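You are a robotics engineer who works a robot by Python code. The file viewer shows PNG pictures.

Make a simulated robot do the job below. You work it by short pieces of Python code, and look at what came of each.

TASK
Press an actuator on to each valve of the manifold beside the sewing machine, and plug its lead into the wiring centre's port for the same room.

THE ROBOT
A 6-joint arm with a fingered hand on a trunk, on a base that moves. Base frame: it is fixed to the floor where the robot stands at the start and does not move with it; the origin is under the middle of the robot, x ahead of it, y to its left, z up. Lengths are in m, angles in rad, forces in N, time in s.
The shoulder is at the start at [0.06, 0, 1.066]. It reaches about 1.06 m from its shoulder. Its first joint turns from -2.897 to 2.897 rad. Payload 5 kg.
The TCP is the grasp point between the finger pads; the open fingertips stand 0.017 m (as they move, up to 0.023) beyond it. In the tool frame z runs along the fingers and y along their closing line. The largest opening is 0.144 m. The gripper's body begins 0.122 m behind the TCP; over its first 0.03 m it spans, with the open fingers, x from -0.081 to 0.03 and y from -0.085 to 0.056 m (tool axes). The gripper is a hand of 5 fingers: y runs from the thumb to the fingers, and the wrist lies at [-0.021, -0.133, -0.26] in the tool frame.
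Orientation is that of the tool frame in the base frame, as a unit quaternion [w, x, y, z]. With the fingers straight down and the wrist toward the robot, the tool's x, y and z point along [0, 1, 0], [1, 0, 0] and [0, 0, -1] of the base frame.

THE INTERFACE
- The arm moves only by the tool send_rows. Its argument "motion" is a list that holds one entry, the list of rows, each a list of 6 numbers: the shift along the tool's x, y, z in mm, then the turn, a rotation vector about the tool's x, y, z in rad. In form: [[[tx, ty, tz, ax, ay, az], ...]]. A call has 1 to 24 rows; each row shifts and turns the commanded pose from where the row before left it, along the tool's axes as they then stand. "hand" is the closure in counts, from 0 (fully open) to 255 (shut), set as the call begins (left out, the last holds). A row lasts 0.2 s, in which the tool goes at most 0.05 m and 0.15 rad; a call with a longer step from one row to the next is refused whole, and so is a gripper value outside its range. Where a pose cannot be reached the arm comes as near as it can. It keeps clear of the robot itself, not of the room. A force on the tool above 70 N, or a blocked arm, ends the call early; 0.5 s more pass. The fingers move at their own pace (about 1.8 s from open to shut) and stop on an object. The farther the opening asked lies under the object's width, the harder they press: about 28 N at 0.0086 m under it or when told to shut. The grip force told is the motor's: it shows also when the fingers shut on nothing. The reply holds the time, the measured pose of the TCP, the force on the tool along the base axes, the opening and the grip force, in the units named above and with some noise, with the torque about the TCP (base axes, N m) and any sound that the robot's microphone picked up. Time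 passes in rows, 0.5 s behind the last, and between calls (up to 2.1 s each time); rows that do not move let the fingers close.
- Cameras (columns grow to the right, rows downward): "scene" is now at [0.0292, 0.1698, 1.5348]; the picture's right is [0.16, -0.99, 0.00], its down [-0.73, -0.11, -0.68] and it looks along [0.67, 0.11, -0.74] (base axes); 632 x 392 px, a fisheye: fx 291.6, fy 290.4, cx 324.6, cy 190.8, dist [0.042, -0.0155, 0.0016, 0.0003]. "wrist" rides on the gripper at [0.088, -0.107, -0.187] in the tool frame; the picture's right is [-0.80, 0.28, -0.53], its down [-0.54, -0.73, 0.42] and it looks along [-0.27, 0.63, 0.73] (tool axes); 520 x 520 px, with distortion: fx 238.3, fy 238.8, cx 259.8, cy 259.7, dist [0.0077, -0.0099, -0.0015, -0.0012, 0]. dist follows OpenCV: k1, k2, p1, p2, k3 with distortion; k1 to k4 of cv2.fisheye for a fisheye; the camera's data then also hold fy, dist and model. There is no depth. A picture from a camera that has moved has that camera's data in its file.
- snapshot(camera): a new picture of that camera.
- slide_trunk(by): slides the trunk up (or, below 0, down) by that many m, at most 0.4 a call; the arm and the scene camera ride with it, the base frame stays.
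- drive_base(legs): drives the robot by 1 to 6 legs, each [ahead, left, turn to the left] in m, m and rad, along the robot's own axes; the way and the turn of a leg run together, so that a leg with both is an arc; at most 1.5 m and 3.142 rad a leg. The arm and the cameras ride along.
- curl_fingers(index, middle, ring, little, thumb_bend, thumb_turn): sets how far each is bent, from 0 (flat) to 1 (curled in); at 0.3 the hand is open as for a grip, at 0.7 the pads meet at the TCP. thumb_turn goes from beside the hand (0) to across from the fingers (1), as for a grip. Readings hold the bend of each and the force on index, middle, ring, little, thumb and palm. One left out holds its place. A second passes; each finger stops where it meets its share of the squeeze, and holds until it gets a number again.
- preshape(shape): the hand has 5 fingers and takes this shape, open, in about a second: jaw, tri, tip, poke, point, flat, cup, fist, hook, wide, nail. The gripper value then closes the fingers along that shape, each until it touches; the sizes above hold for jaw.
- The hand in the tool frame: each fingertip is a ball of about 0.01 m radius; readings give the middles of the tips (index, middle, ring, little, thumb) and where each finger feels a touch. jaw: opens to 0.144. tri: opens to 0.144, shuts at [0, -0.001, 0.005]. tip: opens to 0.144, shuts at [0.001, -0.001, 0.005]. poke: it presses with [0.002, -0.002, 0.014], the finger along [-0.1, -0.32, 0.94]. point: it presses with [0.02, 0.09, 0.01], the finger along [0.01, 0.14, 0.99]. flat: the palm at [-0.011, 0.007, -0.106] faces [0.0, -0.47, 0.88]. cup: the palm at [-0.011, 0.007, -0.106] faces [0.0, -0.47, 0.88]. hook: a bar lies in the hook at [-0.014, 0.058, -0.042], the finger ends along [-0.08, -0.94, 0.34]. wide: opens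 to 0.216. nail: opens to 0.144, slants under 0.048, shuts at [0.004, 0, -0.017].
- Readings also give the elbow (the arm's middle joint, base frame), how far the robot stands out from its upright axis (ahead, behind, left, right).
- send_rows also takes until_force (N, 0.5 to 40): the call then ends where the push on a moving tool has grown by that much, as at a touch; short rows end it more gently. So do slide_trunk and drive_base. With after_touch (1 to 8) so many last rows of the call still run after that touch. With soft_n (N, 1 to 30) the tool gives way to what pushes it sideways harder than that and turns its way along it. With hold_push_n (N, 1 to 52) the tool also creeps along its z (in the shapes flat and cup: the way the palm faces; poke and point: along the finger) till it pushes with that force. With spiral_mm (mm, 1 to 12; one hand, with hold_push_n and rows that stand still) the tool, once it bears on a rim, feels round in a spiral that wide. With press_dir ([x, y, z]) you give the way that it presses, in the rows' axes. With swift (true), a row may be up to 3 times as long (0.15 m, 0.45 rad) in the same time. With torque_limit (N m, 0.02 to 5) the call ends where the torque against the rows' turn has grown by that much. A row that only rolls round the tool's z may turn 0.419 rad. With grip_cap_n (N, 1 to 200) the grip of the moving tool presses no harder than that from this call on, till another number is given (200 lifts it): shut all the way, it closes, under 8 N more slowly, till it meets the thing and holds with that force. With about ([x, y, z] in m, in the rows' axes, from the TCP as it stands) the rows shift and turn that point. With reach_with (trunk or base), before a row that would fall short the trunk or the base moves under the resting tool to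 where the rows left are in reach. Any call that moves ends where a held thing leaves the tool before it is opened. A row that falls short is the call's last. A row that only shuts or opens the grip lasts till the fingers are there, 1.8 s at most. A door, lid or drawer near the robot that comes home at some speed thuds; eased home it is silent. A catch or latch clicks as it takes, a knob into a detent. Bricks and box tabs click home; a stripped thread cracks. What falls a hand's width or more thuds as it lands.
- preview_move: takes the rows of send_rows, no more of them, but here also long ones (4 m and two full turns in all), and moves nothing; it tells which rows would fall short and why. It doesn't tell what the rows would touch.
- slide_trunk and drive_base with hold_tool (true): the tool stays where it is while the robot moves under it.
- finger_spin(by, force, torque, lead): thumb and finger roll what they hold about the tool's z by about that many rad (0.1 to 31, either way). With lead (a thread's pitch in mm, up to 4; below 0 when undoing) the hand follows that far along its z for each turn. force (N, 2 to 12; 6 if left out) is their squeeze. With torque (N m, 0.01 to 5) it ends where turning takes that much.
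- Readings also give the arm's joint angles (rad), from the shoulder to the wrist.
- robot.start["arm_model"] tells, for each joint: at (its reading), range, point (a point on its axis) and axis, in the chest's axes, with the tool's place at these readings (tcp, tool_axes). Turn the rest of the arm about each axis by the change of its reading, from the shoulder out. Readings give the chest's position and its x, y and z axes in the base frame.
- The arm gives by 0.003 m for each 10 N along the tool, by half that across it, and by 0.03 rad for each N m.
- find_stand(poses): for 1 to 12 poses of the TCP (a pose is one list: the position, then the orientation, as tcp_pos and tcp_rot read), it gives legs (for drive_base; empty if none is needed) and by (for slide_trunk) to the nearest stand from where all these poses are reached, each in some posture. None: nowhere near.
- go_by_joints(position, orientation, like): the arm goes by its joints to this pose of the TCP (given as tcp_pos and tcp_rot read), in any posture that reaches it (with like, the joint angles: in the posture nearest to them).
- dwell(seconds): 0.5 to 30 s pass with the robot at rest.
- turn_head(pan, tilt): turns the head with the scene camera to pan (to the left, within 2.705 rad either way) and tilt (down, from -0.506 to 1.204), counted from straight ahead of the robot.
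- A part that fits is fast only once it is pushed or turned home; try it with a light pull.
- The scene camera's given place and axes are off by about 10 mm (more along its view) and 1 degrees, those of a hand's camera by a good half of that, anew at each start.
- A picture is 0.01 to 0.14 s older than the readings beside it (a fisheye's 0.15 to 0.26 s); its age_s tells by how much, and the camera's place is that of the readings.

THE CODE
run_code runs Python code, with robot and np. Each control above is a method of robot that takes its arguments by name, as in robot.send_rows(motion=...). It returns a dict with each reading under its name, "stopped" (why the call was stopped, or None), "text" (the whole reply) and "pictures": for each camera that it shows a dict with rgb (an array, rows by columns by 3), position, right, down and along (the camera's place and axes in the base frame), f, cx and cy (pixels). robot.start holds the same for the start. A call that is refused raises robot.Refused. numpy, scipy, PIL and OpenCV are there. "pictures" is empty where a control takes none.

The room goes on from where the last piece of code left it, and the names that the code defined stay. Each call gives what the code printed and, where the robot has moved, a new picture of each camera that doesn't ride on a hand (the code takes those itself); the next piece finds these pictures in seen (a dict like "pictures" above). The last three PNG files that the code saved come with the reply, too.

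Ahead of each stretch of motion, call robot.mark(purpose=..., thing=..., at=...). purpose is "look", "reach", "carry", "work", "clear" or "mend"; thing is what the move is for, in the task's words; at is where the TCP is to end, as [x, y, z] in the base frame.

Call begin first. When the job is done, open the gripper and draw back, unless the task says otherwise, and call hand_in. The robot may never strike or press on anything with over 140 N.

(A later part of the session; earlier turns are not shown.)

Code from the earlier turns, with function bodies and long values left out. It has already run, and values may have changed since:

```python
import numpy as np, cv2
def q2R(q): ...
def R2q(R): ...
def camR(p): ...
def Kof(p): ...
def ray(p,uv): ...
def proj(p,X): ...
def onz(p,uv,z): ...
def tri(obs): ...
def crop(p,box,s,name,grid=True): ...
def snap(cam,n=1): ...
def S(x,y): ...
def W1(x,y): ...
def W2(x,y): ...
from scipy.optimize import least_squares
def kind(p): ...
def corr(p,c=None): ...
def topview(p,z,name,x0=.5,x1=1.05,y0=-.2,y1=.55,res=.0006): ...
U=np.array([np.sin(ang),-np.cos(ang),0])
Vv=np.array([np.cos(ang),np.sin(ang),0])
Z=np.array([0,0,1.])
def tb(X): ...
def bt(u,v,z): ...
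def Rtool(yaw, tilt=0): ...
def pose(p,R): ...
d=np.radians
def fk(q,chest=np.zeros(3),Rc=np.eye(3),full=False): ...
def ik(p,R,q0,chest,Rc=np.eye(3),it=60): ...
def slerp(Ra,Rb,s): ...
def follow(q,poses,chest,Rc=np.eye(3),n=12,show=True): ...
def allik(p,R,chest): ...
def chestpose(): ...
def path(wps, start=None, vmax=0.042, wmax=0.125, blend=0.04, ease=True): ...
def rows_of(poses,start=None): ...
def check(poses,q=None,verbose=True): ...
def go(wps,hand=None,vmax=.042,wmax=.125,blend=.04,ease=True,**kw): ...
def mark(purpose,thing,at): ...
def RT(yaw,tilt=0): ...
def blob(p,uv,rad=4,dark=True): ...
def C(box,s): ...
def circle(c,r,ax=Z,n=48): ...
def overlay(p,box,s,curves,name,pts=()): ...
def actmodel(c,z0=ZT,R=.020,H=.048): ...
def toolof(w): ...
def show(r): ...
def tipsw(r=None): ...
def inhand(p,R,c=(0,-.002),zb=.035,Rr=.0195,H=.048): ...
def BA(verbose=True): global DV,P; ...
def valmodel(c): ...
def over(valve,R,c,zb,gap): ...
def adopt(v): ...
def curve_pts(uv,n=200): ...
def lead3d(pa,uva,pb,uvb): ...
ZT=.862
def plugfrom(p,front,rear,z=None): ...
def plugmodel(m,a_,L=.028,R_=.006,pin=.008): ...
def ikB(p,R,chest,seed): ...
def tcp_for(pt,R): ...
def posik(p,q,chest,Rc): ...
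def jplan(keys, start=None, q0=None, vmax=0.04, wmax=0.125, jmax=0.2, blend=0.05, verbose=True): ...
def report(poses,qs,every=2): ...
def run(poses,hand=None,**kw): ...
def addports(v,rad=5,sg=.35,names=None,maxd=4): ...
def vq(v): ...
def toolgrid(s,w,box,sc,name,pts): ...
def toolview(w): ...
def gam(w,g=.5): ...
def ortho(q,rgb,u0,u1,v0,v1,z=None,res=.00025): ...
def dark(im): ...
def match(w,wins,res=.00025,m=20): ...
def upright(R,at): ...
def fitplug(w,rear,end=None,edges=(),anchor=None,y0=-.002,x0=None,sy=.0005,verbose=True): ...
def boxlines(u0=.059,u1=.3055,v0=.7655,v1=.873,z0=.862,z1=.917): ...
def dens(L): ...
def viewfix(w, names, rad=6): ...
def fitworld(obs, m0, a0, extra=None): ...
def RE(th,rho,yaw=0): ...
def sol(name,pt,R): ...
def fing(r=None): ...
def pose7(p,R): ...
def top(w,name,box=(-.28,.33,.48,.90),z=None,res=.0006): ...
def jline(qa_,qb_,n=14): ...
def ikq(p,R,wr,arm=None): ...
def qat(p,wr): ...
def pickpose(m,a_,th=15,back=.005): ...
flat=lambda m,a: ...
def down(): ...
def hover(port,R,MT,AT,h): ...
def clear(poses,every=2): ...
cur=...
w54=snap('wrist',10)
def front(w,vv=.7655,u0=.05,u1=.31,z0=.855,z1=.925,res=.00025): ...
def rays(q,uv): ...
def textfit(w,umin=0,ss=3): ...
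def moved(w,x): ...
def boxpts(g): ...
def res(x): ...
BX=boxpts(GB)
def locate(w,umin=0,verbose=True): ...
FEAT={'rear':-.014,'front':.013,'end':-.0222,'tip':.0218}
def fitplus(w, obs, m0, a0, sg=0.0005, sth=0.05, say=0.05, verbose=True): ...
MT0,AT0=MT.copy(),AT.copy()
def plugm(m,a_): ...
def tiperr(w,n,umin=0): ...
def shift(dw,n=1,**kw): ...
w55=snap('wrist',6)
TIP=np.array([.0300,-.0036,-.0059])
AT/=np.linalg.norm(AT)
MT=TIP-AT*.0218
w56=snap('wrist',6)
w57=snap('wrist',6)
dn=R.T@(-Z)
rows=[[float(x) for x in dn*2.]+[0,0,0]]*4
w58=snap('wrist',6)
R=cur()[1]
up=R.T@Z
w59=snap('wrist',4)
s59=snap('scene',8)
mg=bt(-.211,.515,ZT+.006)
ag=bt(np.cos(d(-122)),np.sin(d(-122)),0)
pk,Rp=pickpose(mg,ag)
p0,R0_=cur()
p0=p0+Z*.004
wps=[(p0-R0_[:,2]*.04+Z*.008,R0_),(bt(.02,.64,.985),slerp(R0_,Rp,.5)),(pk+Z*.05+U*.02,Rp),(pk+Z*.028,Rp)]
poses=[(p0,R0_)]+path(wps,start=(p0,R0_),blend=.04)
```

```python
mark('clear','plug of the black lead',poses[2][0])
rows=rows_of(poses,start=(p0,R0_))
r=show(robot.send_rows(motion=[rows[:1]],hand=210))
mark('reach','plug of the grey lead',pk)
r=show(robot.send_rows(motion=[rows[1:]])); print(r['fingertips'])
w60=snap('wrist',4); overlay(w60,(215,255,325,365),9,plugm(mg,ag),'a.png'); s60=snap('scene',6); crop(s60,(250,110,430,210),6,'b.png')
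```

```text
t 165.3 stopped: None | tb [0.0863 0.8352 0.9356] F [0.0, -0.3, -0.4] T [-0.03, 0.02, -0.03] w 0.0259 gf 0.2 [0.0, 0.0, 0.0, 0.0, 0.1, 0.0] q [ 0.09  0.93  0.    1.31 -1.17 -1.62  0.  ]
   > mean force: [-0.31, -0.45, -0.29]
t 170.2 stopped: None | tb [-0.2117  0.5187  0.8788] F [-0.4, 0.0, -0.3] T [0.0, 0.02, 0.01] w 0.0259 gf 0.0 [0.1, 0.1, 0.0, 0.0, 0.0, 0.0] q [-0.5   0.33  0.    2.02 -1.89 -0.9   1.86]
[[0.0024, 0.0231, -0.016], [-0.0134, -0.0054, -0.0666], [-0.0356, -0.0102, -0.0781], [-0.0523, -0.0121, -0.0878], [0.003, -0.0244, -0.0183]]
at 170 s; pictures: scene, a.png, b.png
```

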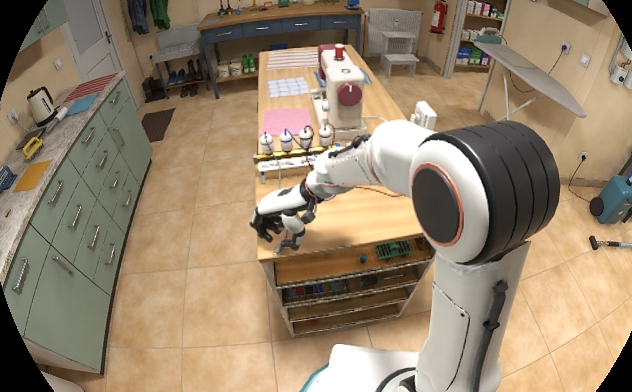

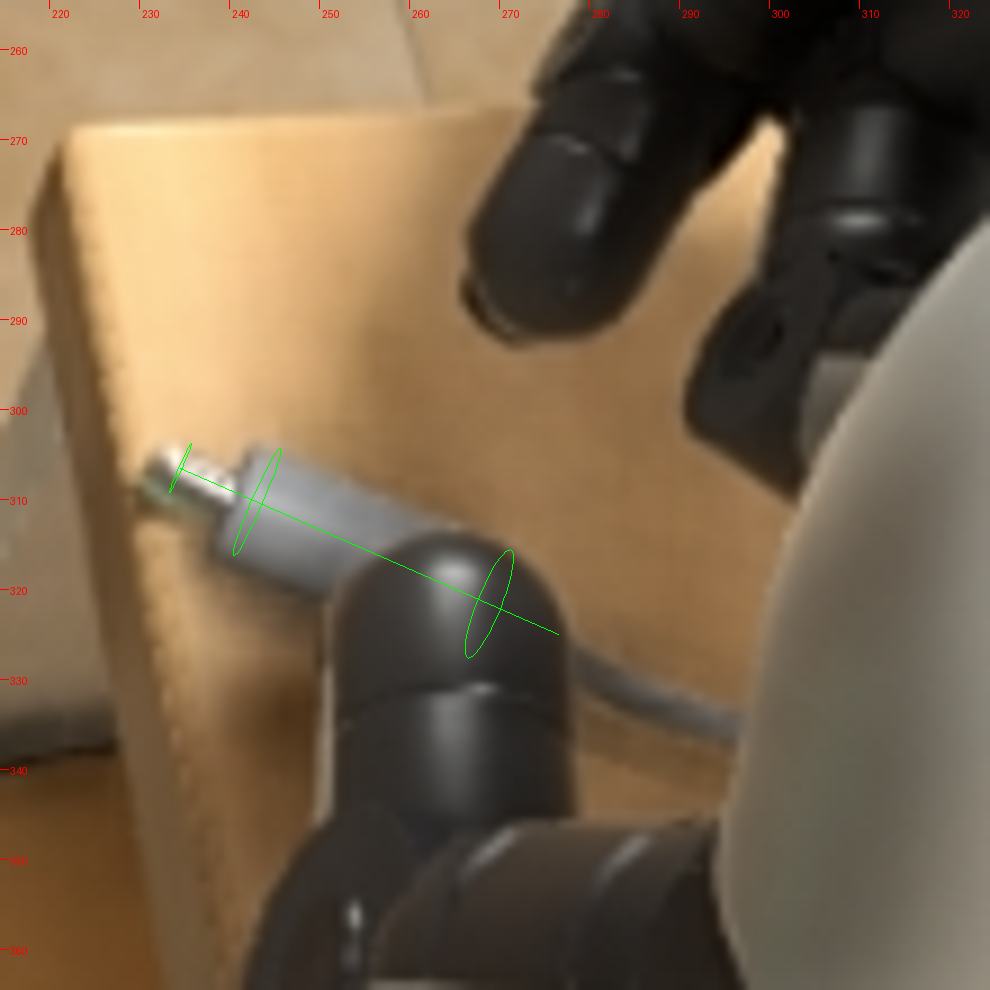

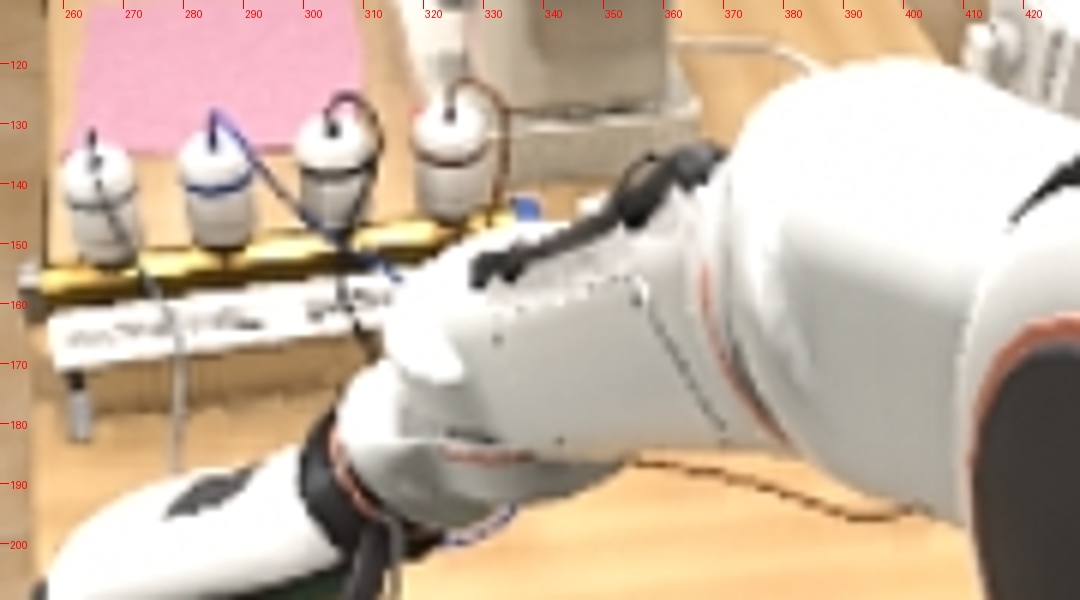

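```python
def fitflat(w,obs,m0,a0):
    q=corr(w)
    def mk(x): return np.array([x[0],x[1],ZT+.006]),np.array([np.cos(x[2]),np.sin(x[2]),0])
    def res(x):
        m,at=mk(x); o=[]
        for k,uv in obs:
            if k=='edge':
                n=np.cross(ray(q,uv),at); n/=np.linalg.norm(n); o.append((abs(n@(m-q['position']))-.0059)/.0003)
            else: o+=list((proj(q,m+at*FEAT[k])-uv)/.4)
        return o
    s=least_squares(res,[m0[0],m0[1],np.arctan2(a0[1],a0[0])],x_scale=[.001,.001,.05]); m,at=mk(s.x); t=tb(at)
    print('   mid',tb(m),'heading %.1f'%np.degrees(np.arctan2(t[1],t[0])),np.round(s.fun,1)); return m,at
c=C((215,255,325,365),9)
mg,ag=fitflat(w60,[('front',c(234,499)),('tip',c(152,463)),('edge',c(400,510)),('edge',c(325,600)),('edge',c(255,445)),('edge',c(213,553))],mg,ag)
BALL=np.array([.0035,-.0015,-.0168])
pk,Rp=pickpose(mg,ag,back=.006); print(tb(pk))
def pinch(pk,Rp,thing):
    mark('reach',thing,pk)
    poses=path([(pk+Z*.004,Rp)],vmax=.02); rows=rows_of(poses)
    show(robot.send_rows(motion=[rows])); dn=np.array(down())
    show(robot.send_rows(motion=[[[float(x) for x in dn*2.5]+[0,0,0]]*4],until_force=2.5)); fing()
    return snap('wrist',3)
w61=pinch(pk,Rp,'plug of the grey lead'); overlay(w61,(215,255,325,365),9,plugm(mg,ag),'a.png')
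```

```text
mid [-0.2118  0.5124  0.868 ] heading -121.9 [-0.7 -0.4  0.7  0.3 -0.4 -0.5  0.   0. ]
[-0.2104  0.5174  0.8556]
t 171.0 stopped: None | tb [-0.2096  0.5172  0.8612] F [0.7, 0.9, -0.1] T [-0.01, -0.01, 0.0] w 0.0259 gf 0.1 [0.1, 0.0, 0.0, 0.0, 0.0, 0.1] q [-0.49  0.37  0.    2.03 -1.88 -0.88  1.81]
t 172.5 stopped: stopped in row 4: the force on the tool changed by as much as was asked; the commanded pose now lies on the row's line, as far along as the tool got | tb [-0.2093  0.5168  0.8554] F [1.1, -1.1, 1.1] T [0.02, 0.0, 0.01] w 0.0262 gf 0.1 [0.5, 0.0, 0.0, 0.0, 0.5, 0.0] q [-0.5   0.38  0.    2.03 -1.87 -0.87  1.79]
   > touch: [[-0.0029, 0.0159, -0.0071], -, -, -, [-0.0022, -0.016, -0.0076]]
   > stopped in row 4: the force on the tool changed by as much as was asked; the commanded pose now lies on the row's line, as far along as the tool got
   idx [ 0.0034  0.0228 -0.0164] thb [ 0.003  -0.0244 -0.0183] dist 0.0472 touch [-0.0029, 0.0159, -0.0071] [-0.0022, -0.016, -0.0076] bend [0.72, 0.93, 0.95, 0.96, 0.48, 1.0] meanF None
at 172 s; pictures: scene, a.png
```

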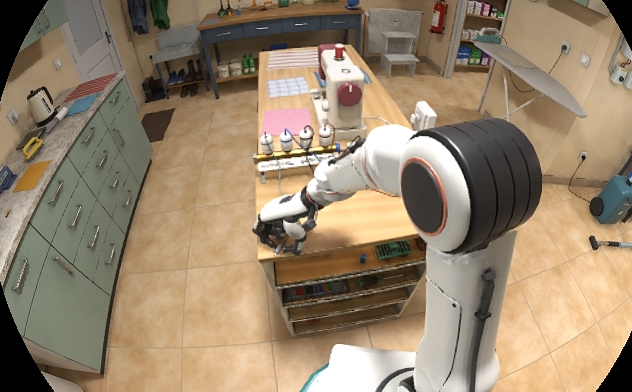

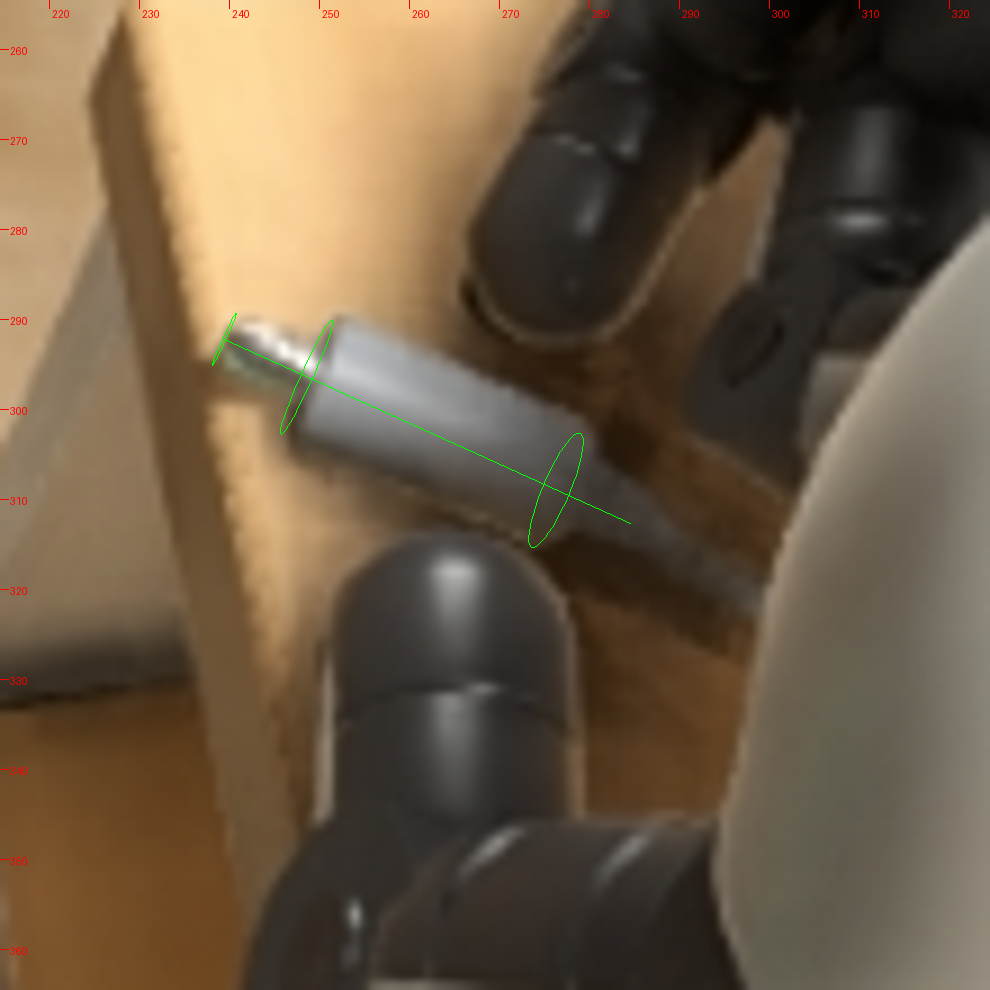

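```python
r=show(robot.send_rows(motion=[[[0]*6]*2],hand=255,grip_cap_n=5,hold_push_n=3)); fing()
w62=snap('wrist',5); overlay(toolview(w62),(225,280,300,335),14,plugm(MT0,AT0),'a.png')
p0,R0_=cur(); Ri=upright(RT(108,-75),np.array([.966,-.035,.255])); ph=BX['K']+Z*.007-Ri@TIP
first=[(p0+Z*.007,R0_),(p0+Z*.016,R0_)]
wps=[(p0+Z*.03,R0_),(bt(-.04,.62,.965),slerp(R0_,Ri,.4)),(bt(.14,.74,.975),slerp(R0_,Ri,.85)),(ph+Z*.014-Vv*.012,Ri),(ph,Ri)]
poses=first+path(wps,blend=.04,start=first[-1]); clear(poses,2)
```

```text
t 173.8 stopped: None | tb [-0.2097  0.517   0.855 ] F [0.7, -1.0, 2.2] T [0.0, -0.04, -0.01] w 0.0087 gf 5.3 [2.1, 0.1, 0.1, 0.1, 4.5, 0.0] q [-0.5   0.38  0.    2.03 -1.87 -0.87  1.79]
   > mean force: [0.35, 0.17, 3.15]
   > touch: [[0.0036, 0.0048, -0.014], -, -, -, [-0.0005, -0.0076, -0.0105]]
   idx [ 0.0052  0.0129 -0.016 ] thb [ 0.0021 -0.0168 -0.0187] dist 0.0300 touch [0.0036, 0.0048, -0.014] [-0.0005, -0.0076, -0.0105] bend [0.74, 0.94, 0.96, 0.97, 0.52, 1.0] meanF [0.35, 0.17, 3.15]
0 tip [-0.221  0.492  0.875] cam [-0.148  0.416  1.07 ] idx [-0.27   0.54   0.911] minz 0.896 [-0.5   0.36  2.03 -1.88 -0.88  1.82] e0.0001
2 tip [-0.215  0.494  0.898] cam [-0.142  0.415  1.091] idx [-0.264  0.542  0.934] minz 0.918 [-0.49  0.32  2.03 -1.91 -0.91  1.85] e0.0000
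4 tip [-0.162  0.523  0.919] cam [-0.085  0.414  1.096] idx [-0.215  0.558  0.963] minz 0.938 [-0.38  0.25  2.04 -1.89 -0.93  1.62] e0.0000
6 tip [-0.102  0.556  0.94 ] cam [-0.017  0.418  1.091] idx [-0.159  0.577  0.988] minz 0.957 [-0.26  0.21  2.04 -1.81 -0.98  1.32] e0.0000
8 tip [-0.042  0.591  0.958] cam [0.053 0.432 1.079] idx [-0.101  0.596  1.008] minz 0.974 [-0.13  0.22  2.   -1.69 -1.07  1.02] e0.0000
10 tip [0.015 0.629 0.956] cam [0.122 0.456 1.043] idx [-0.045  0.618  1.004] minz 0.971 [-0.01  0.3   1.95 -1.55 -1.19  0.7 ] e0.0000
12 tip [0.072 0.668 0.953] cam [0.193 0.49  1.004] idx [0.013 0.642 0.996] minz 0.967 [ 0.1   0.42  1.85 -1.43 -1.34  0.44] e0.0000
14 tip [0.128 0.709 0.951] cam [0.265 0.536 0.967] idx [0.071 0.669 0.986] minz 0.965 [ 0.19  0.58  1.68 -1.32 -1.52  0.26] e0.0000
16 tip [0.15  0.778 0.942] cam [0.301 0.618 0.925] idx [0.096 0.727 0.966] minz 0.925 [ 0.19  0.81  1.41 -1.21 -1.65  0.13] e0.0000
18 tip [0.152 0.823 0.924] cam [0.31  0.67  0.894] idx [0.101 0.768 0.942] minz 0.894 [ 0.17  0.96  1.21 -1.17 -1.69  0.11] e0.0000
at 174 s; pictures: scene, a.png
```

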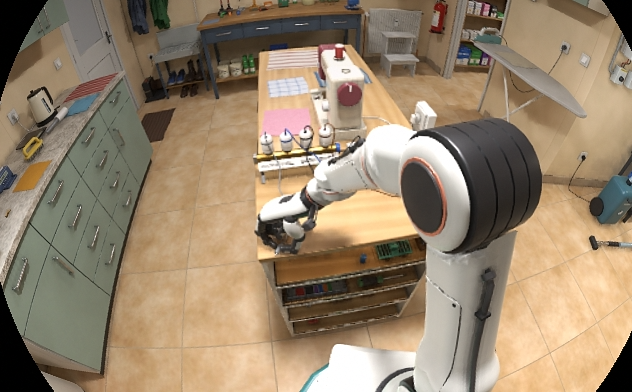

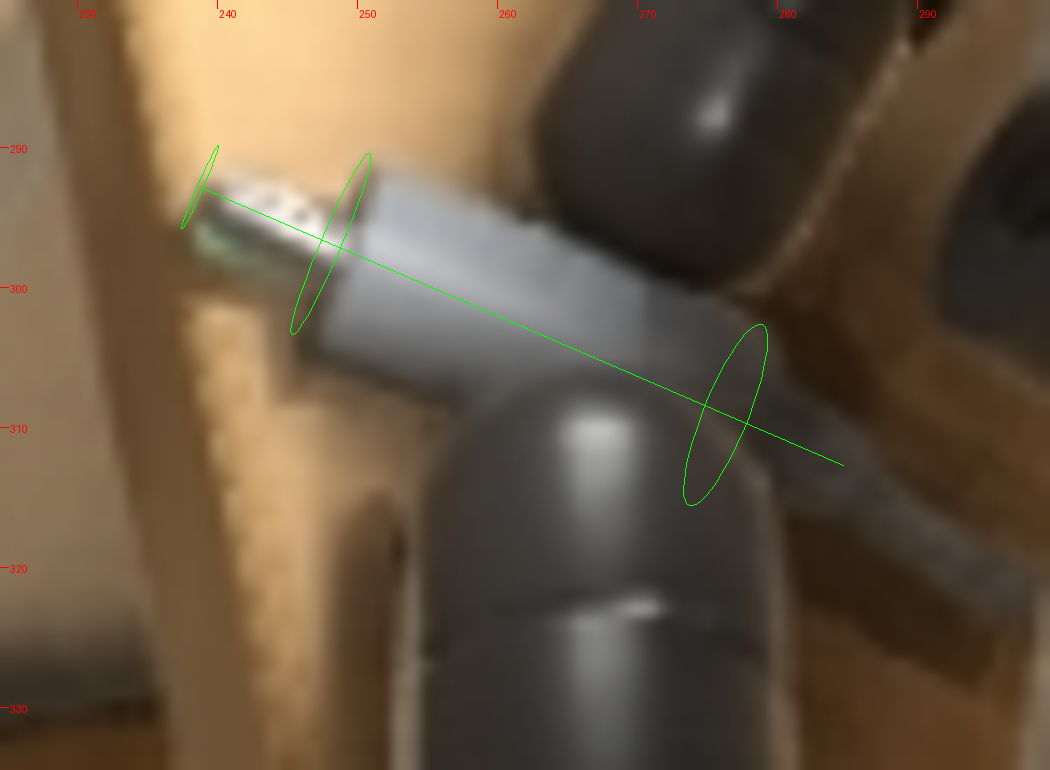

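```python
c=C((225,280,300,335),14)
m,a_=fitflat(w62,[('front',c(346,256)),('tip',c(205,205)),('edge',c(378,168)),('edge',c(640,275)),('edge',c(318,343)),('edge',c(450,388))],mg,ag)
p,R=toolof(w62); MTg=R.T@(m-p); ATg=R.T@a_; print(MTg.round(4),ATg.round(3),(MTg+ATg*.0218).round(4))
mark('carry','plug of the grey lead',ph)
r=run([(p0,R0_)]+poses); fing()
w63=snap('wrist',8); overlay(toolview(w63),(225,280,300,335),14,plugm(MTg,ATg),'a.png'); crop(w63,(0,0,520,520),2,'b.png'); s63=snap('scene',6); crop(s63,(250,110,430,210),6,'c.png')
```

```text
mid [-0.2116  0.5129  0.868 ] heading -118.4 [-0.7 -0.5  1.  -0.5 -0.7 -1.4 -0.9 -2. ]
[ 0.0076 -0.0006 -0.0114] [ 0.965 -0.057  0.255] [ 0.0287 -0.0018 -0.0059]
t 178.9 stopped: None | tb [0.1474 0.8318 0.9517] F [0.2, 0.2, 0.5] T [0.0, 0.01, 0.03] w 0.0041 gf 3.8 [3.1, 0.0, 0.0, 0.1, 3.2, 0.0] q [ 0.17  0.96  0.    1.23 -1.16 -1.68  0.09]
   > touch: [[0.0018, 0.0048, -0.0093], -, -, -, [-0.0008, -0.0062, -0.0081]]
   err mm [-2.2 -2.8 -0.3] rad [ 0.004 -0.001 -0.005]
   idx [ 0.0054  0.0119 -0.0151] thb [ 0.0024 -0.0159 -0.018 ] dist 0.0281 touch [0.0018, 0.0048, -0.0093] [-0.0008, -0.0062, -0.0081] bend [0.74, 0.98, 0.99, 1.0, 0.53, 1.0] meanF None
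at 179 s; pictures: scene, a.png, b.png, c.png
```

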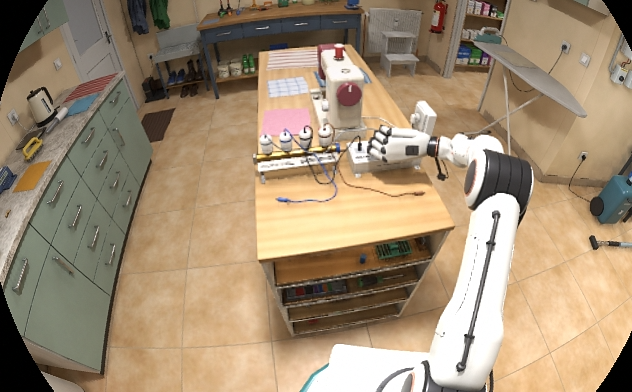

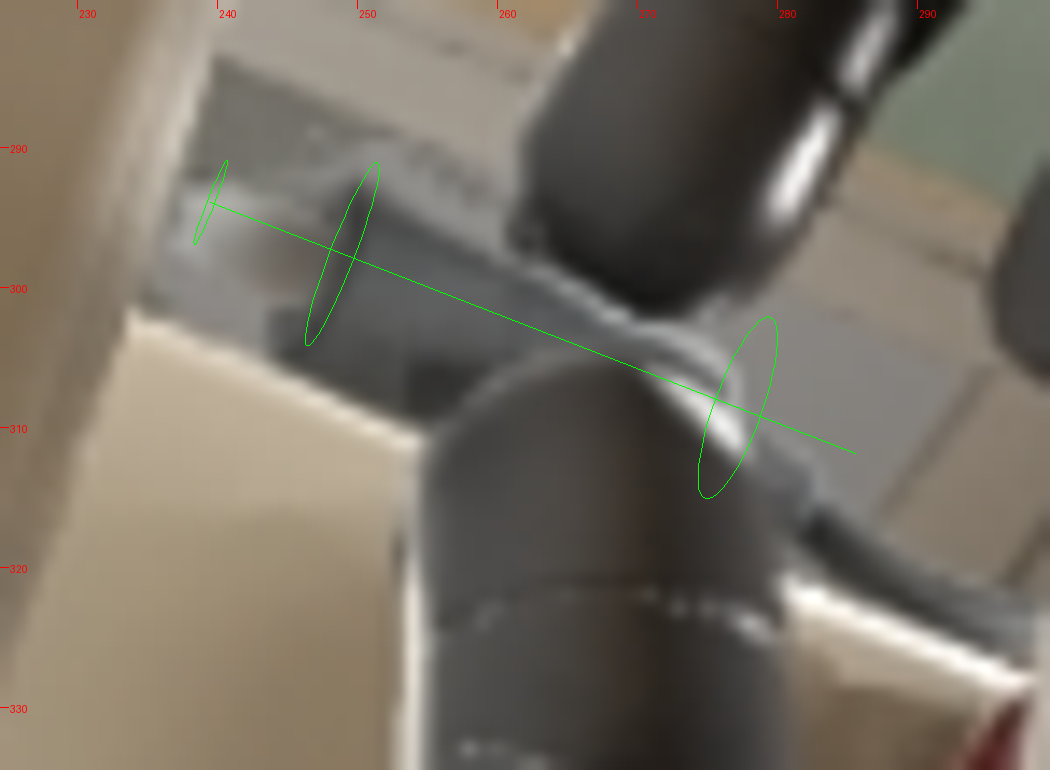

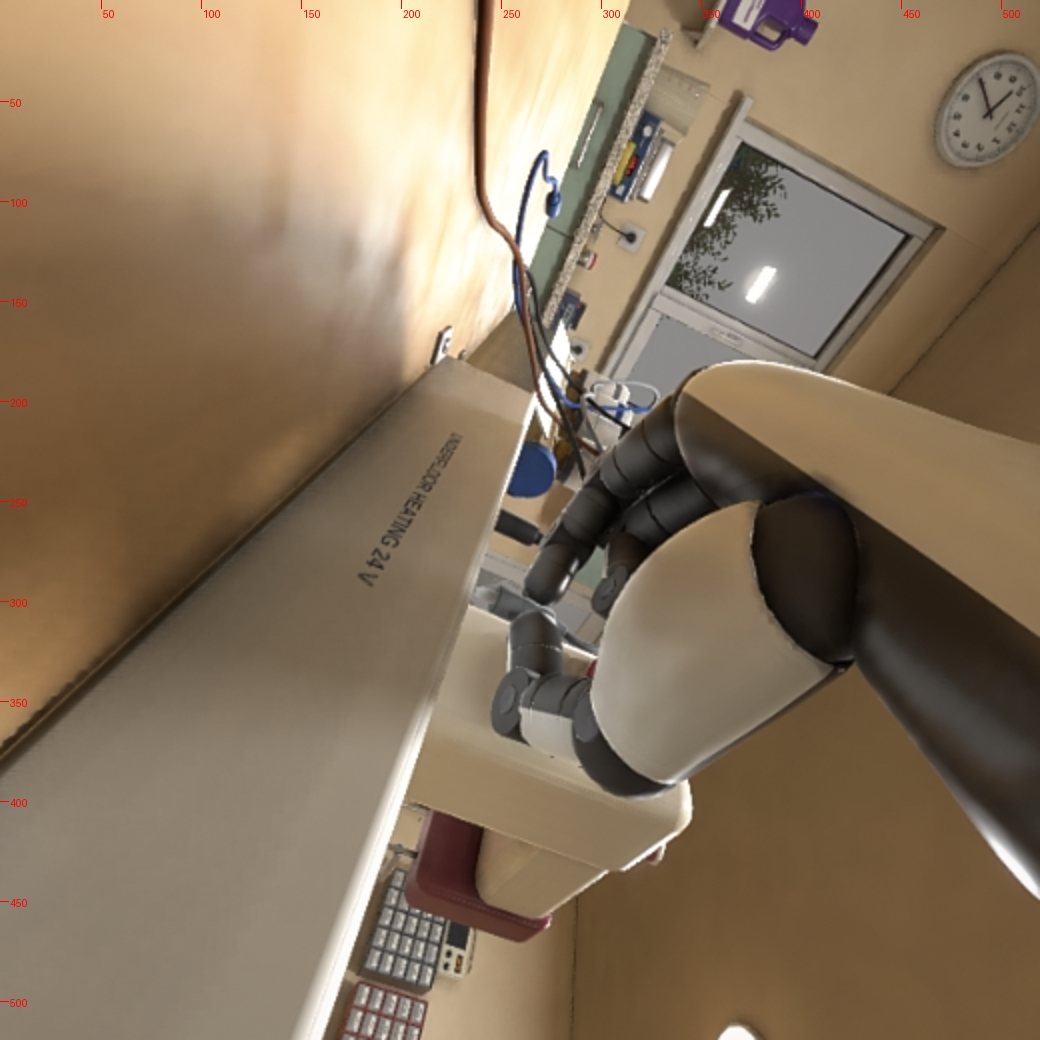

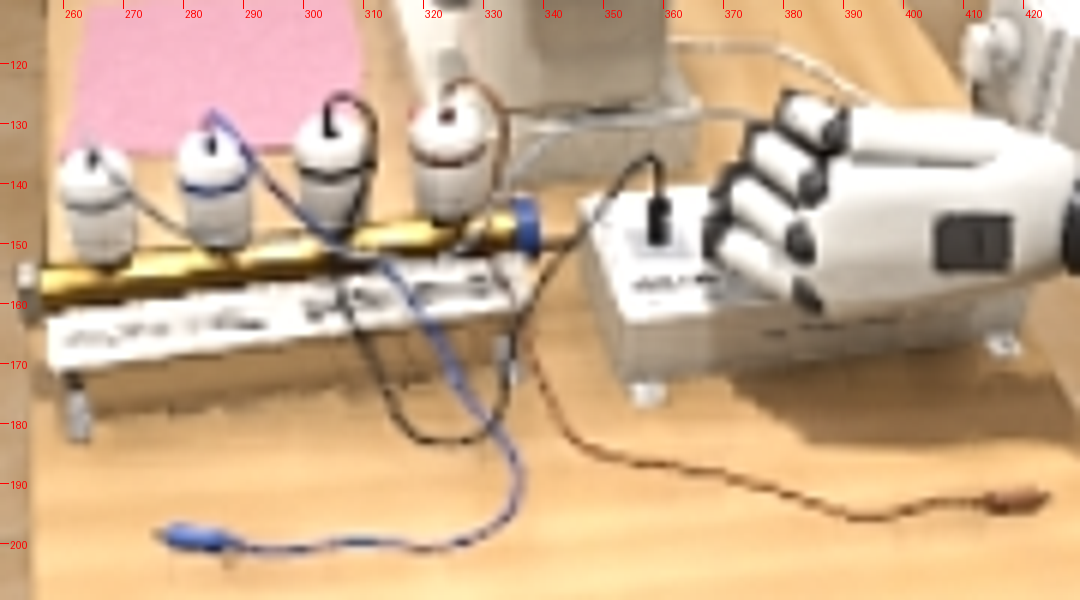

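```python
w63=snap('wrist',16)
g=w63['rgb'].astype(float); g=np.clip((g-45)/(175-45),0,1)*255
crop(dict(w63,rgb=g),(230,283,295,325),16,'a.png')
```

```text
at 179 s; pictures: a.png
```

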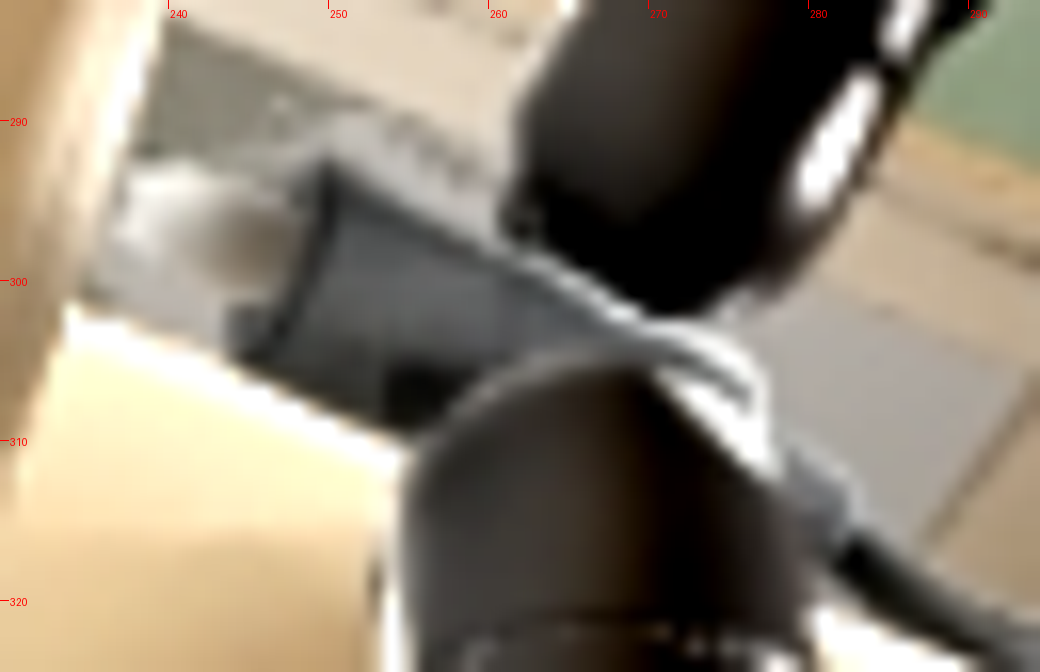

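```python
c=C((230,283,295,325),16)
ob=[('front',c(283,260)),('tip',c(125,200)),('end',c(832,525)),('edge',c(330,160)),('edge',c(490,238)),('edge',c(690,318)),('edge',c(245,365)),('edge',c(400,433))]
m0=np.array([.0085,-.0022,-.011]); a0=np.array([.98,-.04,.18])
for sth in (.05,.2):
    MT,AT=fitplus(w63,ob,m0,a0,sth=sth,say=.04)
MT,AT=fitplus(w63,ob,m0,a0,sth=.08,say=.04)
TIP=MT+AT*.0218; e=tiperr(w63,'K')
overlay(toolview(dict(w63,rgb=g)),(230,283,295,325),16,plugm(MT,AT),'a.png')
```

```text
m [ 0.0085 -0.0023 -0.0093] theta 9.3 ay -0.045 tip [ 0.03   -0.0032 -0.0058] [-1.  -0.1  1.2 -1.3  1.1 -1.6  0.5 -0.2  2.  -0.3 -0.6 -0.1 -0.4 -0.1]
   m [ 0.0085 -0.0023 -0.0094] theta 8.8 ay -0.049 tip [ 0.03   -0.0034 -0.006 ] [-0.9 -0.1  1.3 -1.2  1.  -1.6  0.4 -0.2  2.  -0.3 -0.6 -0.1 -0.1 -0.2]
   m [ 0.0085 -0.0023 -0.0093] theta 9.0 ay -0.047 tip [ 0.03   -0.0033 -0.0059] [-0.9 -0.1  1.3 -1.2  1.  -1.6  0.4 -0.2  2.  -0.3 -0.6 -0.1 -0.3 -0.2]
   locate fit 0.14 [-2.2  1.2 -0.4] [-0.4 -0.1 -0.6]
   tip-port mm [-0.7 -1.8  6.3] axis [ 0.04  -0.09  -0.995]
at 179 s; pictures: a.png
```

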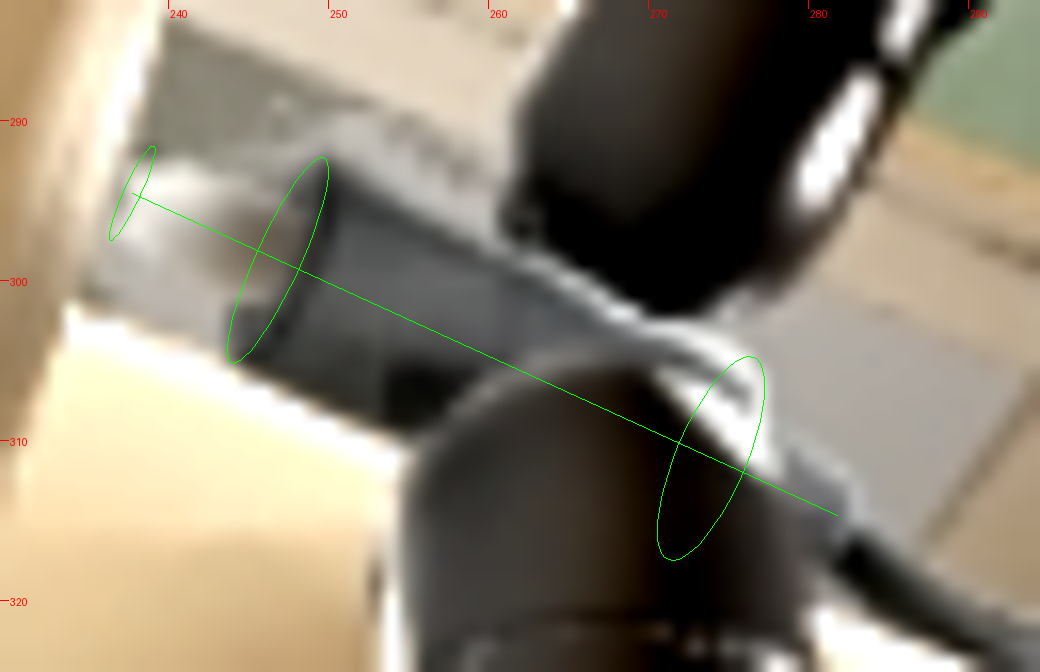

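```python
def probe(e,deep=.004):
    R=cur()[1]; lat=-(e-Z*e[2]); dn=R.T@(-Z); h=e[2]*1000; h1=max(h-2.5,.3)
    rows=[[float(x) for x in R.T@lat*1000+dn*h1]+[0,0,0]]+[[float(x) for x in dn*(h-h1+deep*1000)/5]+[0,0,0]]*5
    r=show(robot.send_rows(motion=[rows],until_force=2.5)); fing(); return r
mark('work','plug of the grey lead',cur()[0]-e-Z*.012)
probe(e)
w64=snap('wrist',8); e=tiperr(w64,'K'); overlay(toolview(w64),(225,280,300,335),14,plugm(MT,AT),'a.png')
```

```text
t 181.1 stopped: stopped in row 6: the force on the tool changed by as much as was asked; the commanded pose now lies on the row's line, as far along as the tool got | tb [0.1463 0.8351 0.9418] F [-0.1, 0.6, 1.3] T [-0.01, 0.01, 0.02] w 0.0041 gf 2.7 [3.7, 0.0, 0.0, 0.1, 3.4, 0.0] q [ 0.17  0.98  0.    1.22 -1.16 -1.68  0.09]
   > touch: [[0.0019, 0.0039, -0.0091], -, -, -, [-0.0009, -0.0067, -0.0084]]
   > stopped in row 6: the force on the tool changed by as much as was asked; the commanded pose now lies on the row's line, as far along as the tool got
   idx [ 0.0054  0.0119 -0.0151] thb [ 0.0024 -0.0159 -0.018 ] dist 0.0281 touch [0.0019, 0.0039, -0.0091] [-0.0009, -0.0067, -0.0084] bend [0.74, 0.98, 0.99, 1.0, 0.53, 1.0] meanF None
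   locate fit 0.14 [-1.1  0.3 -0.6] [-0.5 -0.1 -0.2]
   tip-port mm [-0.7  0.4 -3.8] axis [ 0.04  -0.092 -0.995]
at 181 s; pictures: scene, a.png
```

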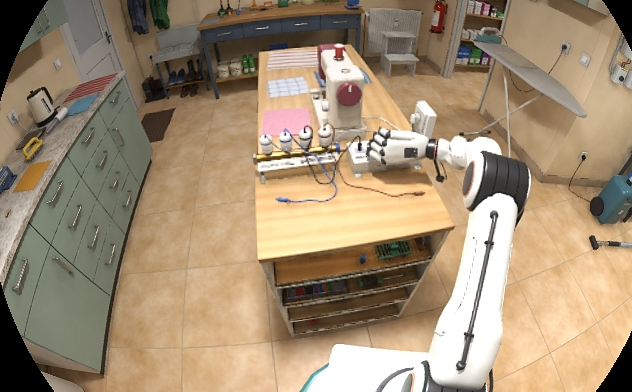

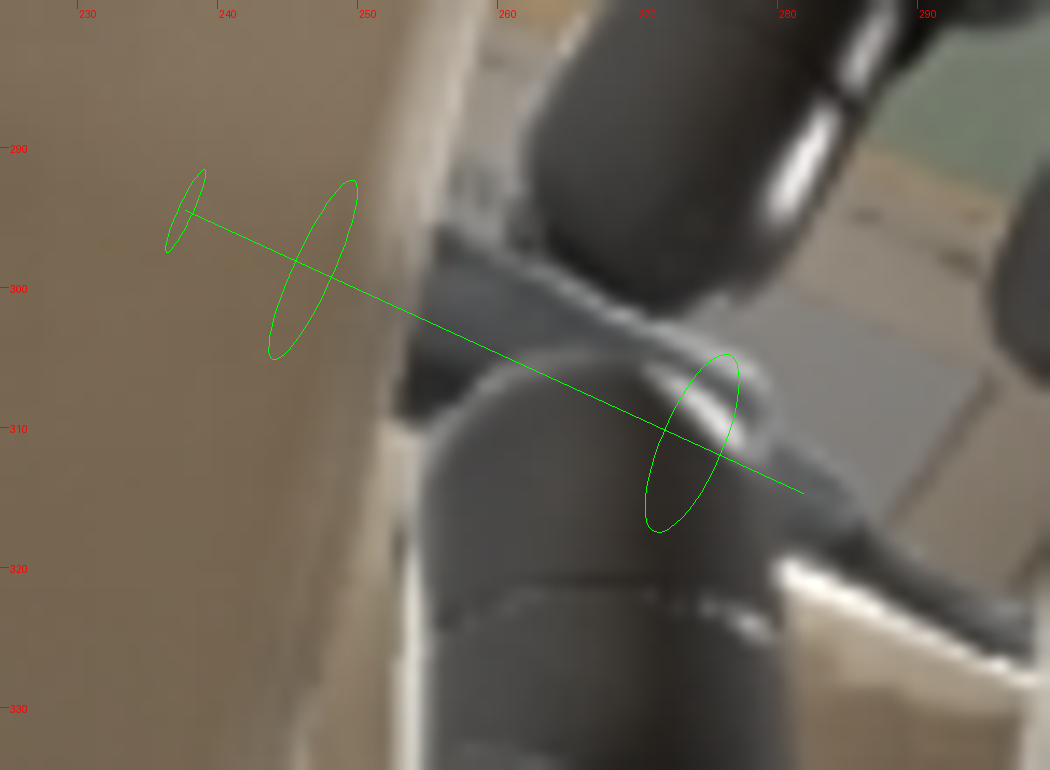

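```python
R=cur()[1]; dn=R.T@(-Z)
rows=[[float(x) for x in R.T@bt(1.2,-1.0,0)]+[0,0,0]]+[[float(x) for x in dn*.9]+[0,0,0]]*4
r=show(robot.send_rows(motion=[rows],hand=255,grip_cap_n=11,until_force=4)); fing()
w65=snap('wrist',10); e=tiperr(w65,'K')
def enh(w,lo=45,hi=175): return dict(w,rgb=np.clip((w['rgb'].astype(float)-lo)/(hi-lo),0,1)*255)
overlay(toolview(enh(w64)),(245,290,300,328),18,plugm(MT,AT),'a.png'); overlay(toolview(enh(w65)),(245,290,300,328),18,plugm(MT,AT),'b.png')
```

```text
t 182.5 stopped: None | tb [0.148  0.8352 0.9386] F [-0.5, 0.0, 4.9] T [-0.01, 0.03, 0.0] w 0.0045 gf 11.2 [10.5, 0.1, 0.0, 0.1, 9.5, 0.0] q [ 0.17  0.98  0.    1.21 -1.16 -1.68  0.08]
   > touch: [[0.0001, 0.0038, -0.0096], -, -, -, [-0.0008, -0.007, -0.0085]]
   idx [ 0.0051  0.0122 -0.0162] thb [ 0.0029 -0.0151 -0.0178] dist 0.0274 touch [0.0001, 0.0038, -0.0096] [-0.0008, -0.007, -0.0085] bend [0.74, 1.0, 1.0, 1.0, 0.53, 1.0] meanF None
   locate fit 0.14 [-1.2 -0.3  0.4] [ 0.1 -0.  -0. ]
   tip-port mm [ 0.9 -0.1 -5.9] axis [ 0.041 -0.089 -0.995]
at 183 s; pictures: scene, a.png, b.png
```

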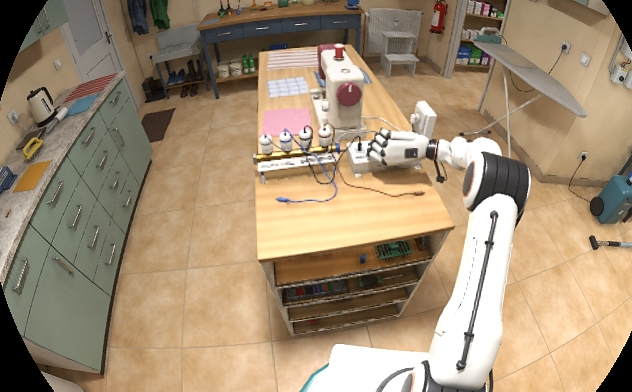

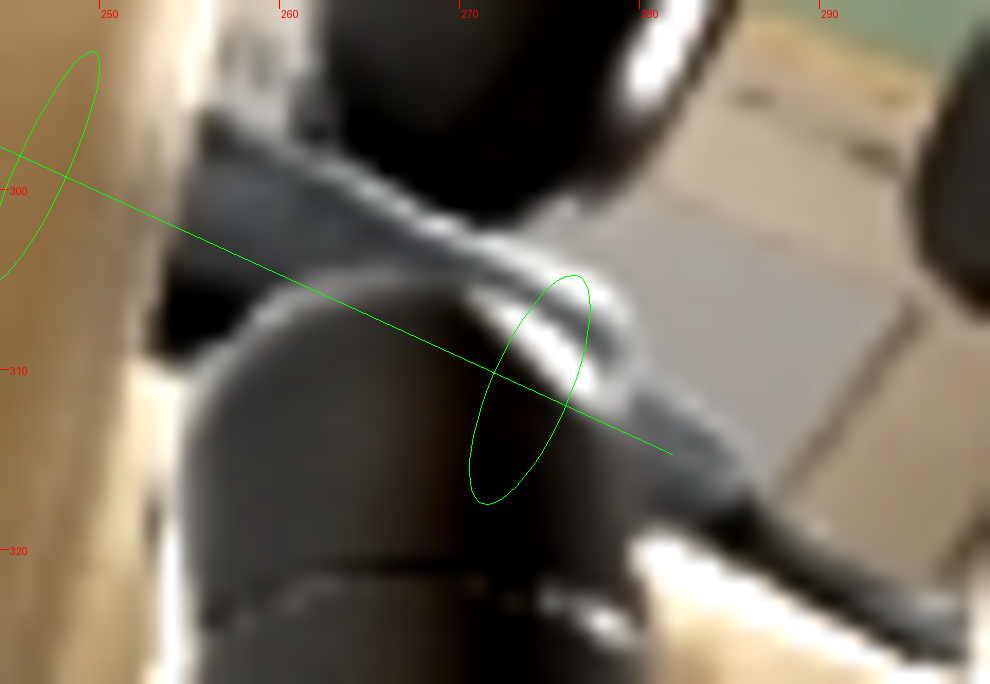

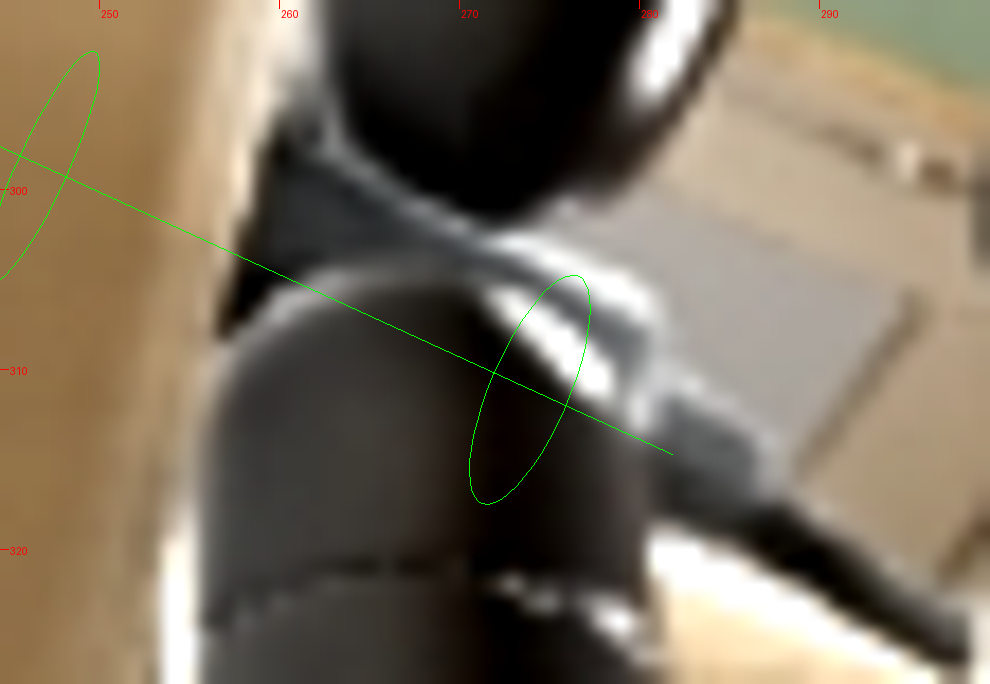

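```python
def located(w):
    p,R=locate(w,verbose=False); p0,R0=toolof(w); q=corr(w); Rr=R@R0.T
    return dict(q,position=p+Rr@(q['position']-p0),right=Rr@q['right'],down=Rr@q['down'],along=Rr@q['along'])
def overport(w,uv,n):
    q=located(w); dd=ray(q,uv); o=q['position']; dh=dd[:2]; t=((BX[n]-o)[:2]@dh)/(dh@dh); X=o+dd*t
    side=np.cross(Z,dd); side/=np.linalg.norm(side)
    return 'height %.1f side %.1f'%((X[2]-BX[n][2])*1000,(X-BX[n])@side*1000),tb(side).round(2)
for nm_,w,uv,n in [('54 hover9.1',w54,(284.5,312.9),'B'),('55 hover1.9',w55,(283.9,313.2),'B'),('56 mouth',w56,(284.4,313.2),'B'),('57 13N',w57,(286.3,314.0),'B'),('58 home',w58,(287.5,315.0),'B'),('59 pulled',w59,(283.4,314.1),'B'),('63 hover6.3',w63,(281.5,315.3),'K'),('64',w64,(284.9,316.6),'K'),('65',w65,(287.1,316.7),'K')]:
    print(nm_,overport(w,uv,n))
```

```text
54 hover9.1 ('height 52.6 side -1.3', array([-0.65, -0.76,  0.  ]))
55 hover1.9 ('height 46.2 side 0.8', array([-0.65, -0.76,  0.  ]))
56 mouth ('height 41.7 side 2.4', array([-0.65, -0.76,  0.  ]))
57 13N ('height 38.8 side 1.3', array([-0.65, -0.76,  0.  ]))
58 home ('height 34.9 side 0.9', array([-0.65, -0.76,  0.  ]))
59 pulled ('height 35.3 side -0.0', array([-0.65, -0.76,  0.  ]))
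63 hover6.3 ('height 49.0 side -0.4', array([-0.69, -0.72,  0.  ]))
64 ('height 41.7 side -2.0', array([-0.69, -0.72,  0.  ]))
65 ('height 42.0 side -2.0', array([-0.69, -0.73,  0.  ]))
at 183 s; pictures: none, as the robot has not moved
```

```python
R=cur()[1]
row=[float(x) for x in R.T@bt(.2,-.8,0)]+[0,0,0]
r=show(robot.send_rows(motion=[[row]*3+[[0]*6]*3])); fing()
w66=snap('wrist',10); e=tiperr(w66,'K')
overlay(toolview(enh(w66)),(245,290,300,328),18,plugm(MT,AT),'b.png')
```

```text
t 183.8 stopped: None | tb [0.1493 0.8323 0.9376] F [0.6, 0.5, 2.4] T [-0.02, -0.01, -0.01] w 0.0046 gf 11.2 [9.2, 0.1, 0.0, 0.0, 10.2, 0.0] q [ 0.18  0.98  0.    1.23 -1.16 -1.68  0.08]
   > mean force: [1.13, 0.18, 2.95]
   > touch: [[0.0001, 0.0034, -0.009], -, -, -, [0.0019, -0.0066, -0.0091]]
   idx [ 0.0051  0.011  -0.0165] thb [ 0.0029 -0.0151 -0.0178] dist 0.0262 touch [0.0001, 0.0034, -0.009] [0.0019, -0.0066, -0.0091] bend [0.74, 1.0, 1.0, 1.0, 0.53, 1.0] meanF [1.13, 0.18, 2.95]
   locate fit 0.15 [-2.2 -0.1  0.7] [ 0.1 -0.1 -0.2]
   tip-port mm [ 1.2 -2.7 -6.6] axis [ 0.041 -0.089 -0.995]
at 184 s; pictures: scene, b.png
```

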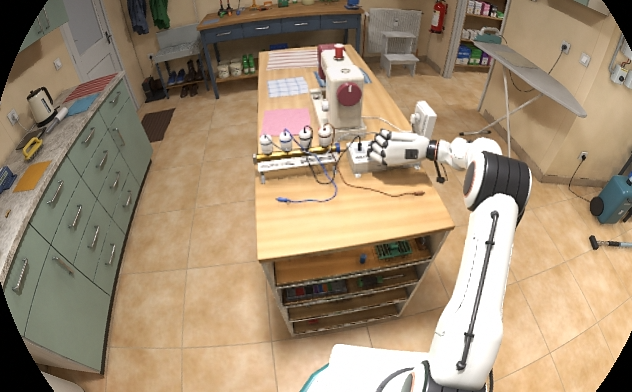

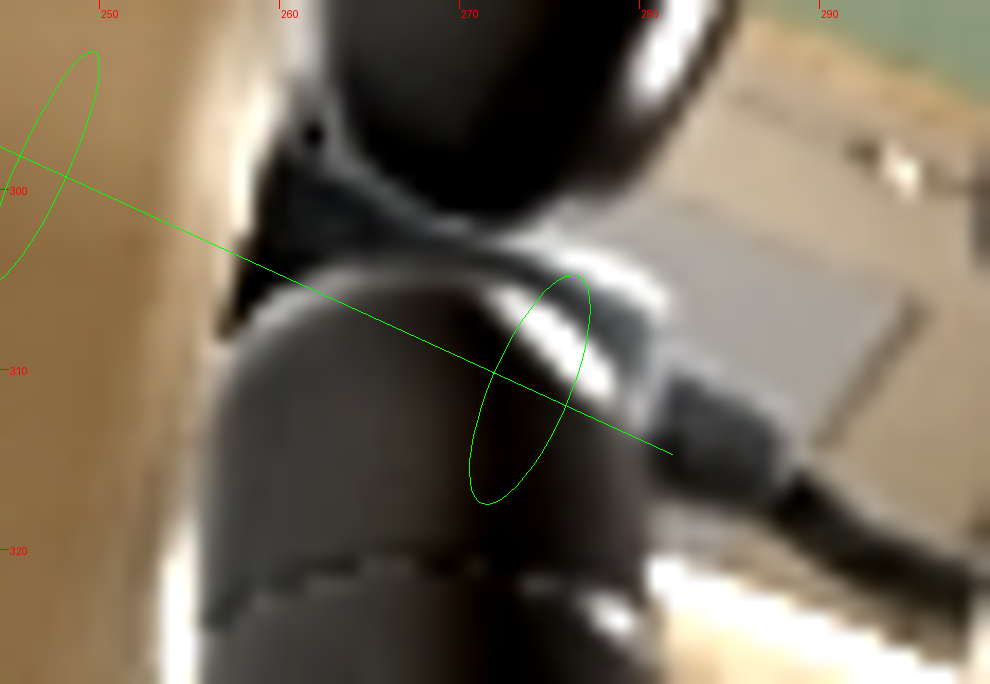

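```python
print(overport(w66,(288.0,315.3),'K'))
R=cur()[1]; dn=R.T@(-Z)
rows=[[float(x) for x in dn*.6]+[0,0,0]]+[[float(x) for x in dn*1.8]+[0,0,0]]*4
r=show(robot.send_rows(motion=[rows],hand=255,grip_cap_n=28,until_force=10)); fing()
w67=snap('wrist',10); e=tiperr(w67,'K')
overlay(toolview(enh(w67)),(245,290,300,328),18,plugm(MT,AT),'b.png')
```

```text
('height 42.2 side 1.2', array([-0.68, -0.73,  0.  ]))
t 185.3 stopped: None | tb [0.1484 0.8325 0.9327] F [0.4, 2.4, 8.2] T [-0.01, 0.04, -0.03] w 0.0017 gf 27.8 [24.1, 0.0, 0.1, 0.0, 24.4, 0.1] q [ 0.18  0.99  0.    1.22 -1.16 -1.68  0.07]
   > touch: [[0.005, 0.0037, -0.0091], -, -, -, [0.0039, -0.0074, -0.0084]]
   idx [ 0.0067  0.0115 -0.015 ] thb [ 0.0022 -0.0139 -0.0178] dist 0.0259 touch [0.005, 0.0037, -0.0091] [0.0039, -0.0074, -0.0084] bend [0.74, 1.0, 1.0, 1.0, 0.54, 1.0] meanF None
   locate fit 0.17 [-1.6 -0.3  0.4] [-0.1 -0.1 -0.1]
   tip-port mm [  0.9  -2.7 -11.9] axis [ 0.041 -0.087 -0.995]
at 185 s; pictures: scene, b.png
```

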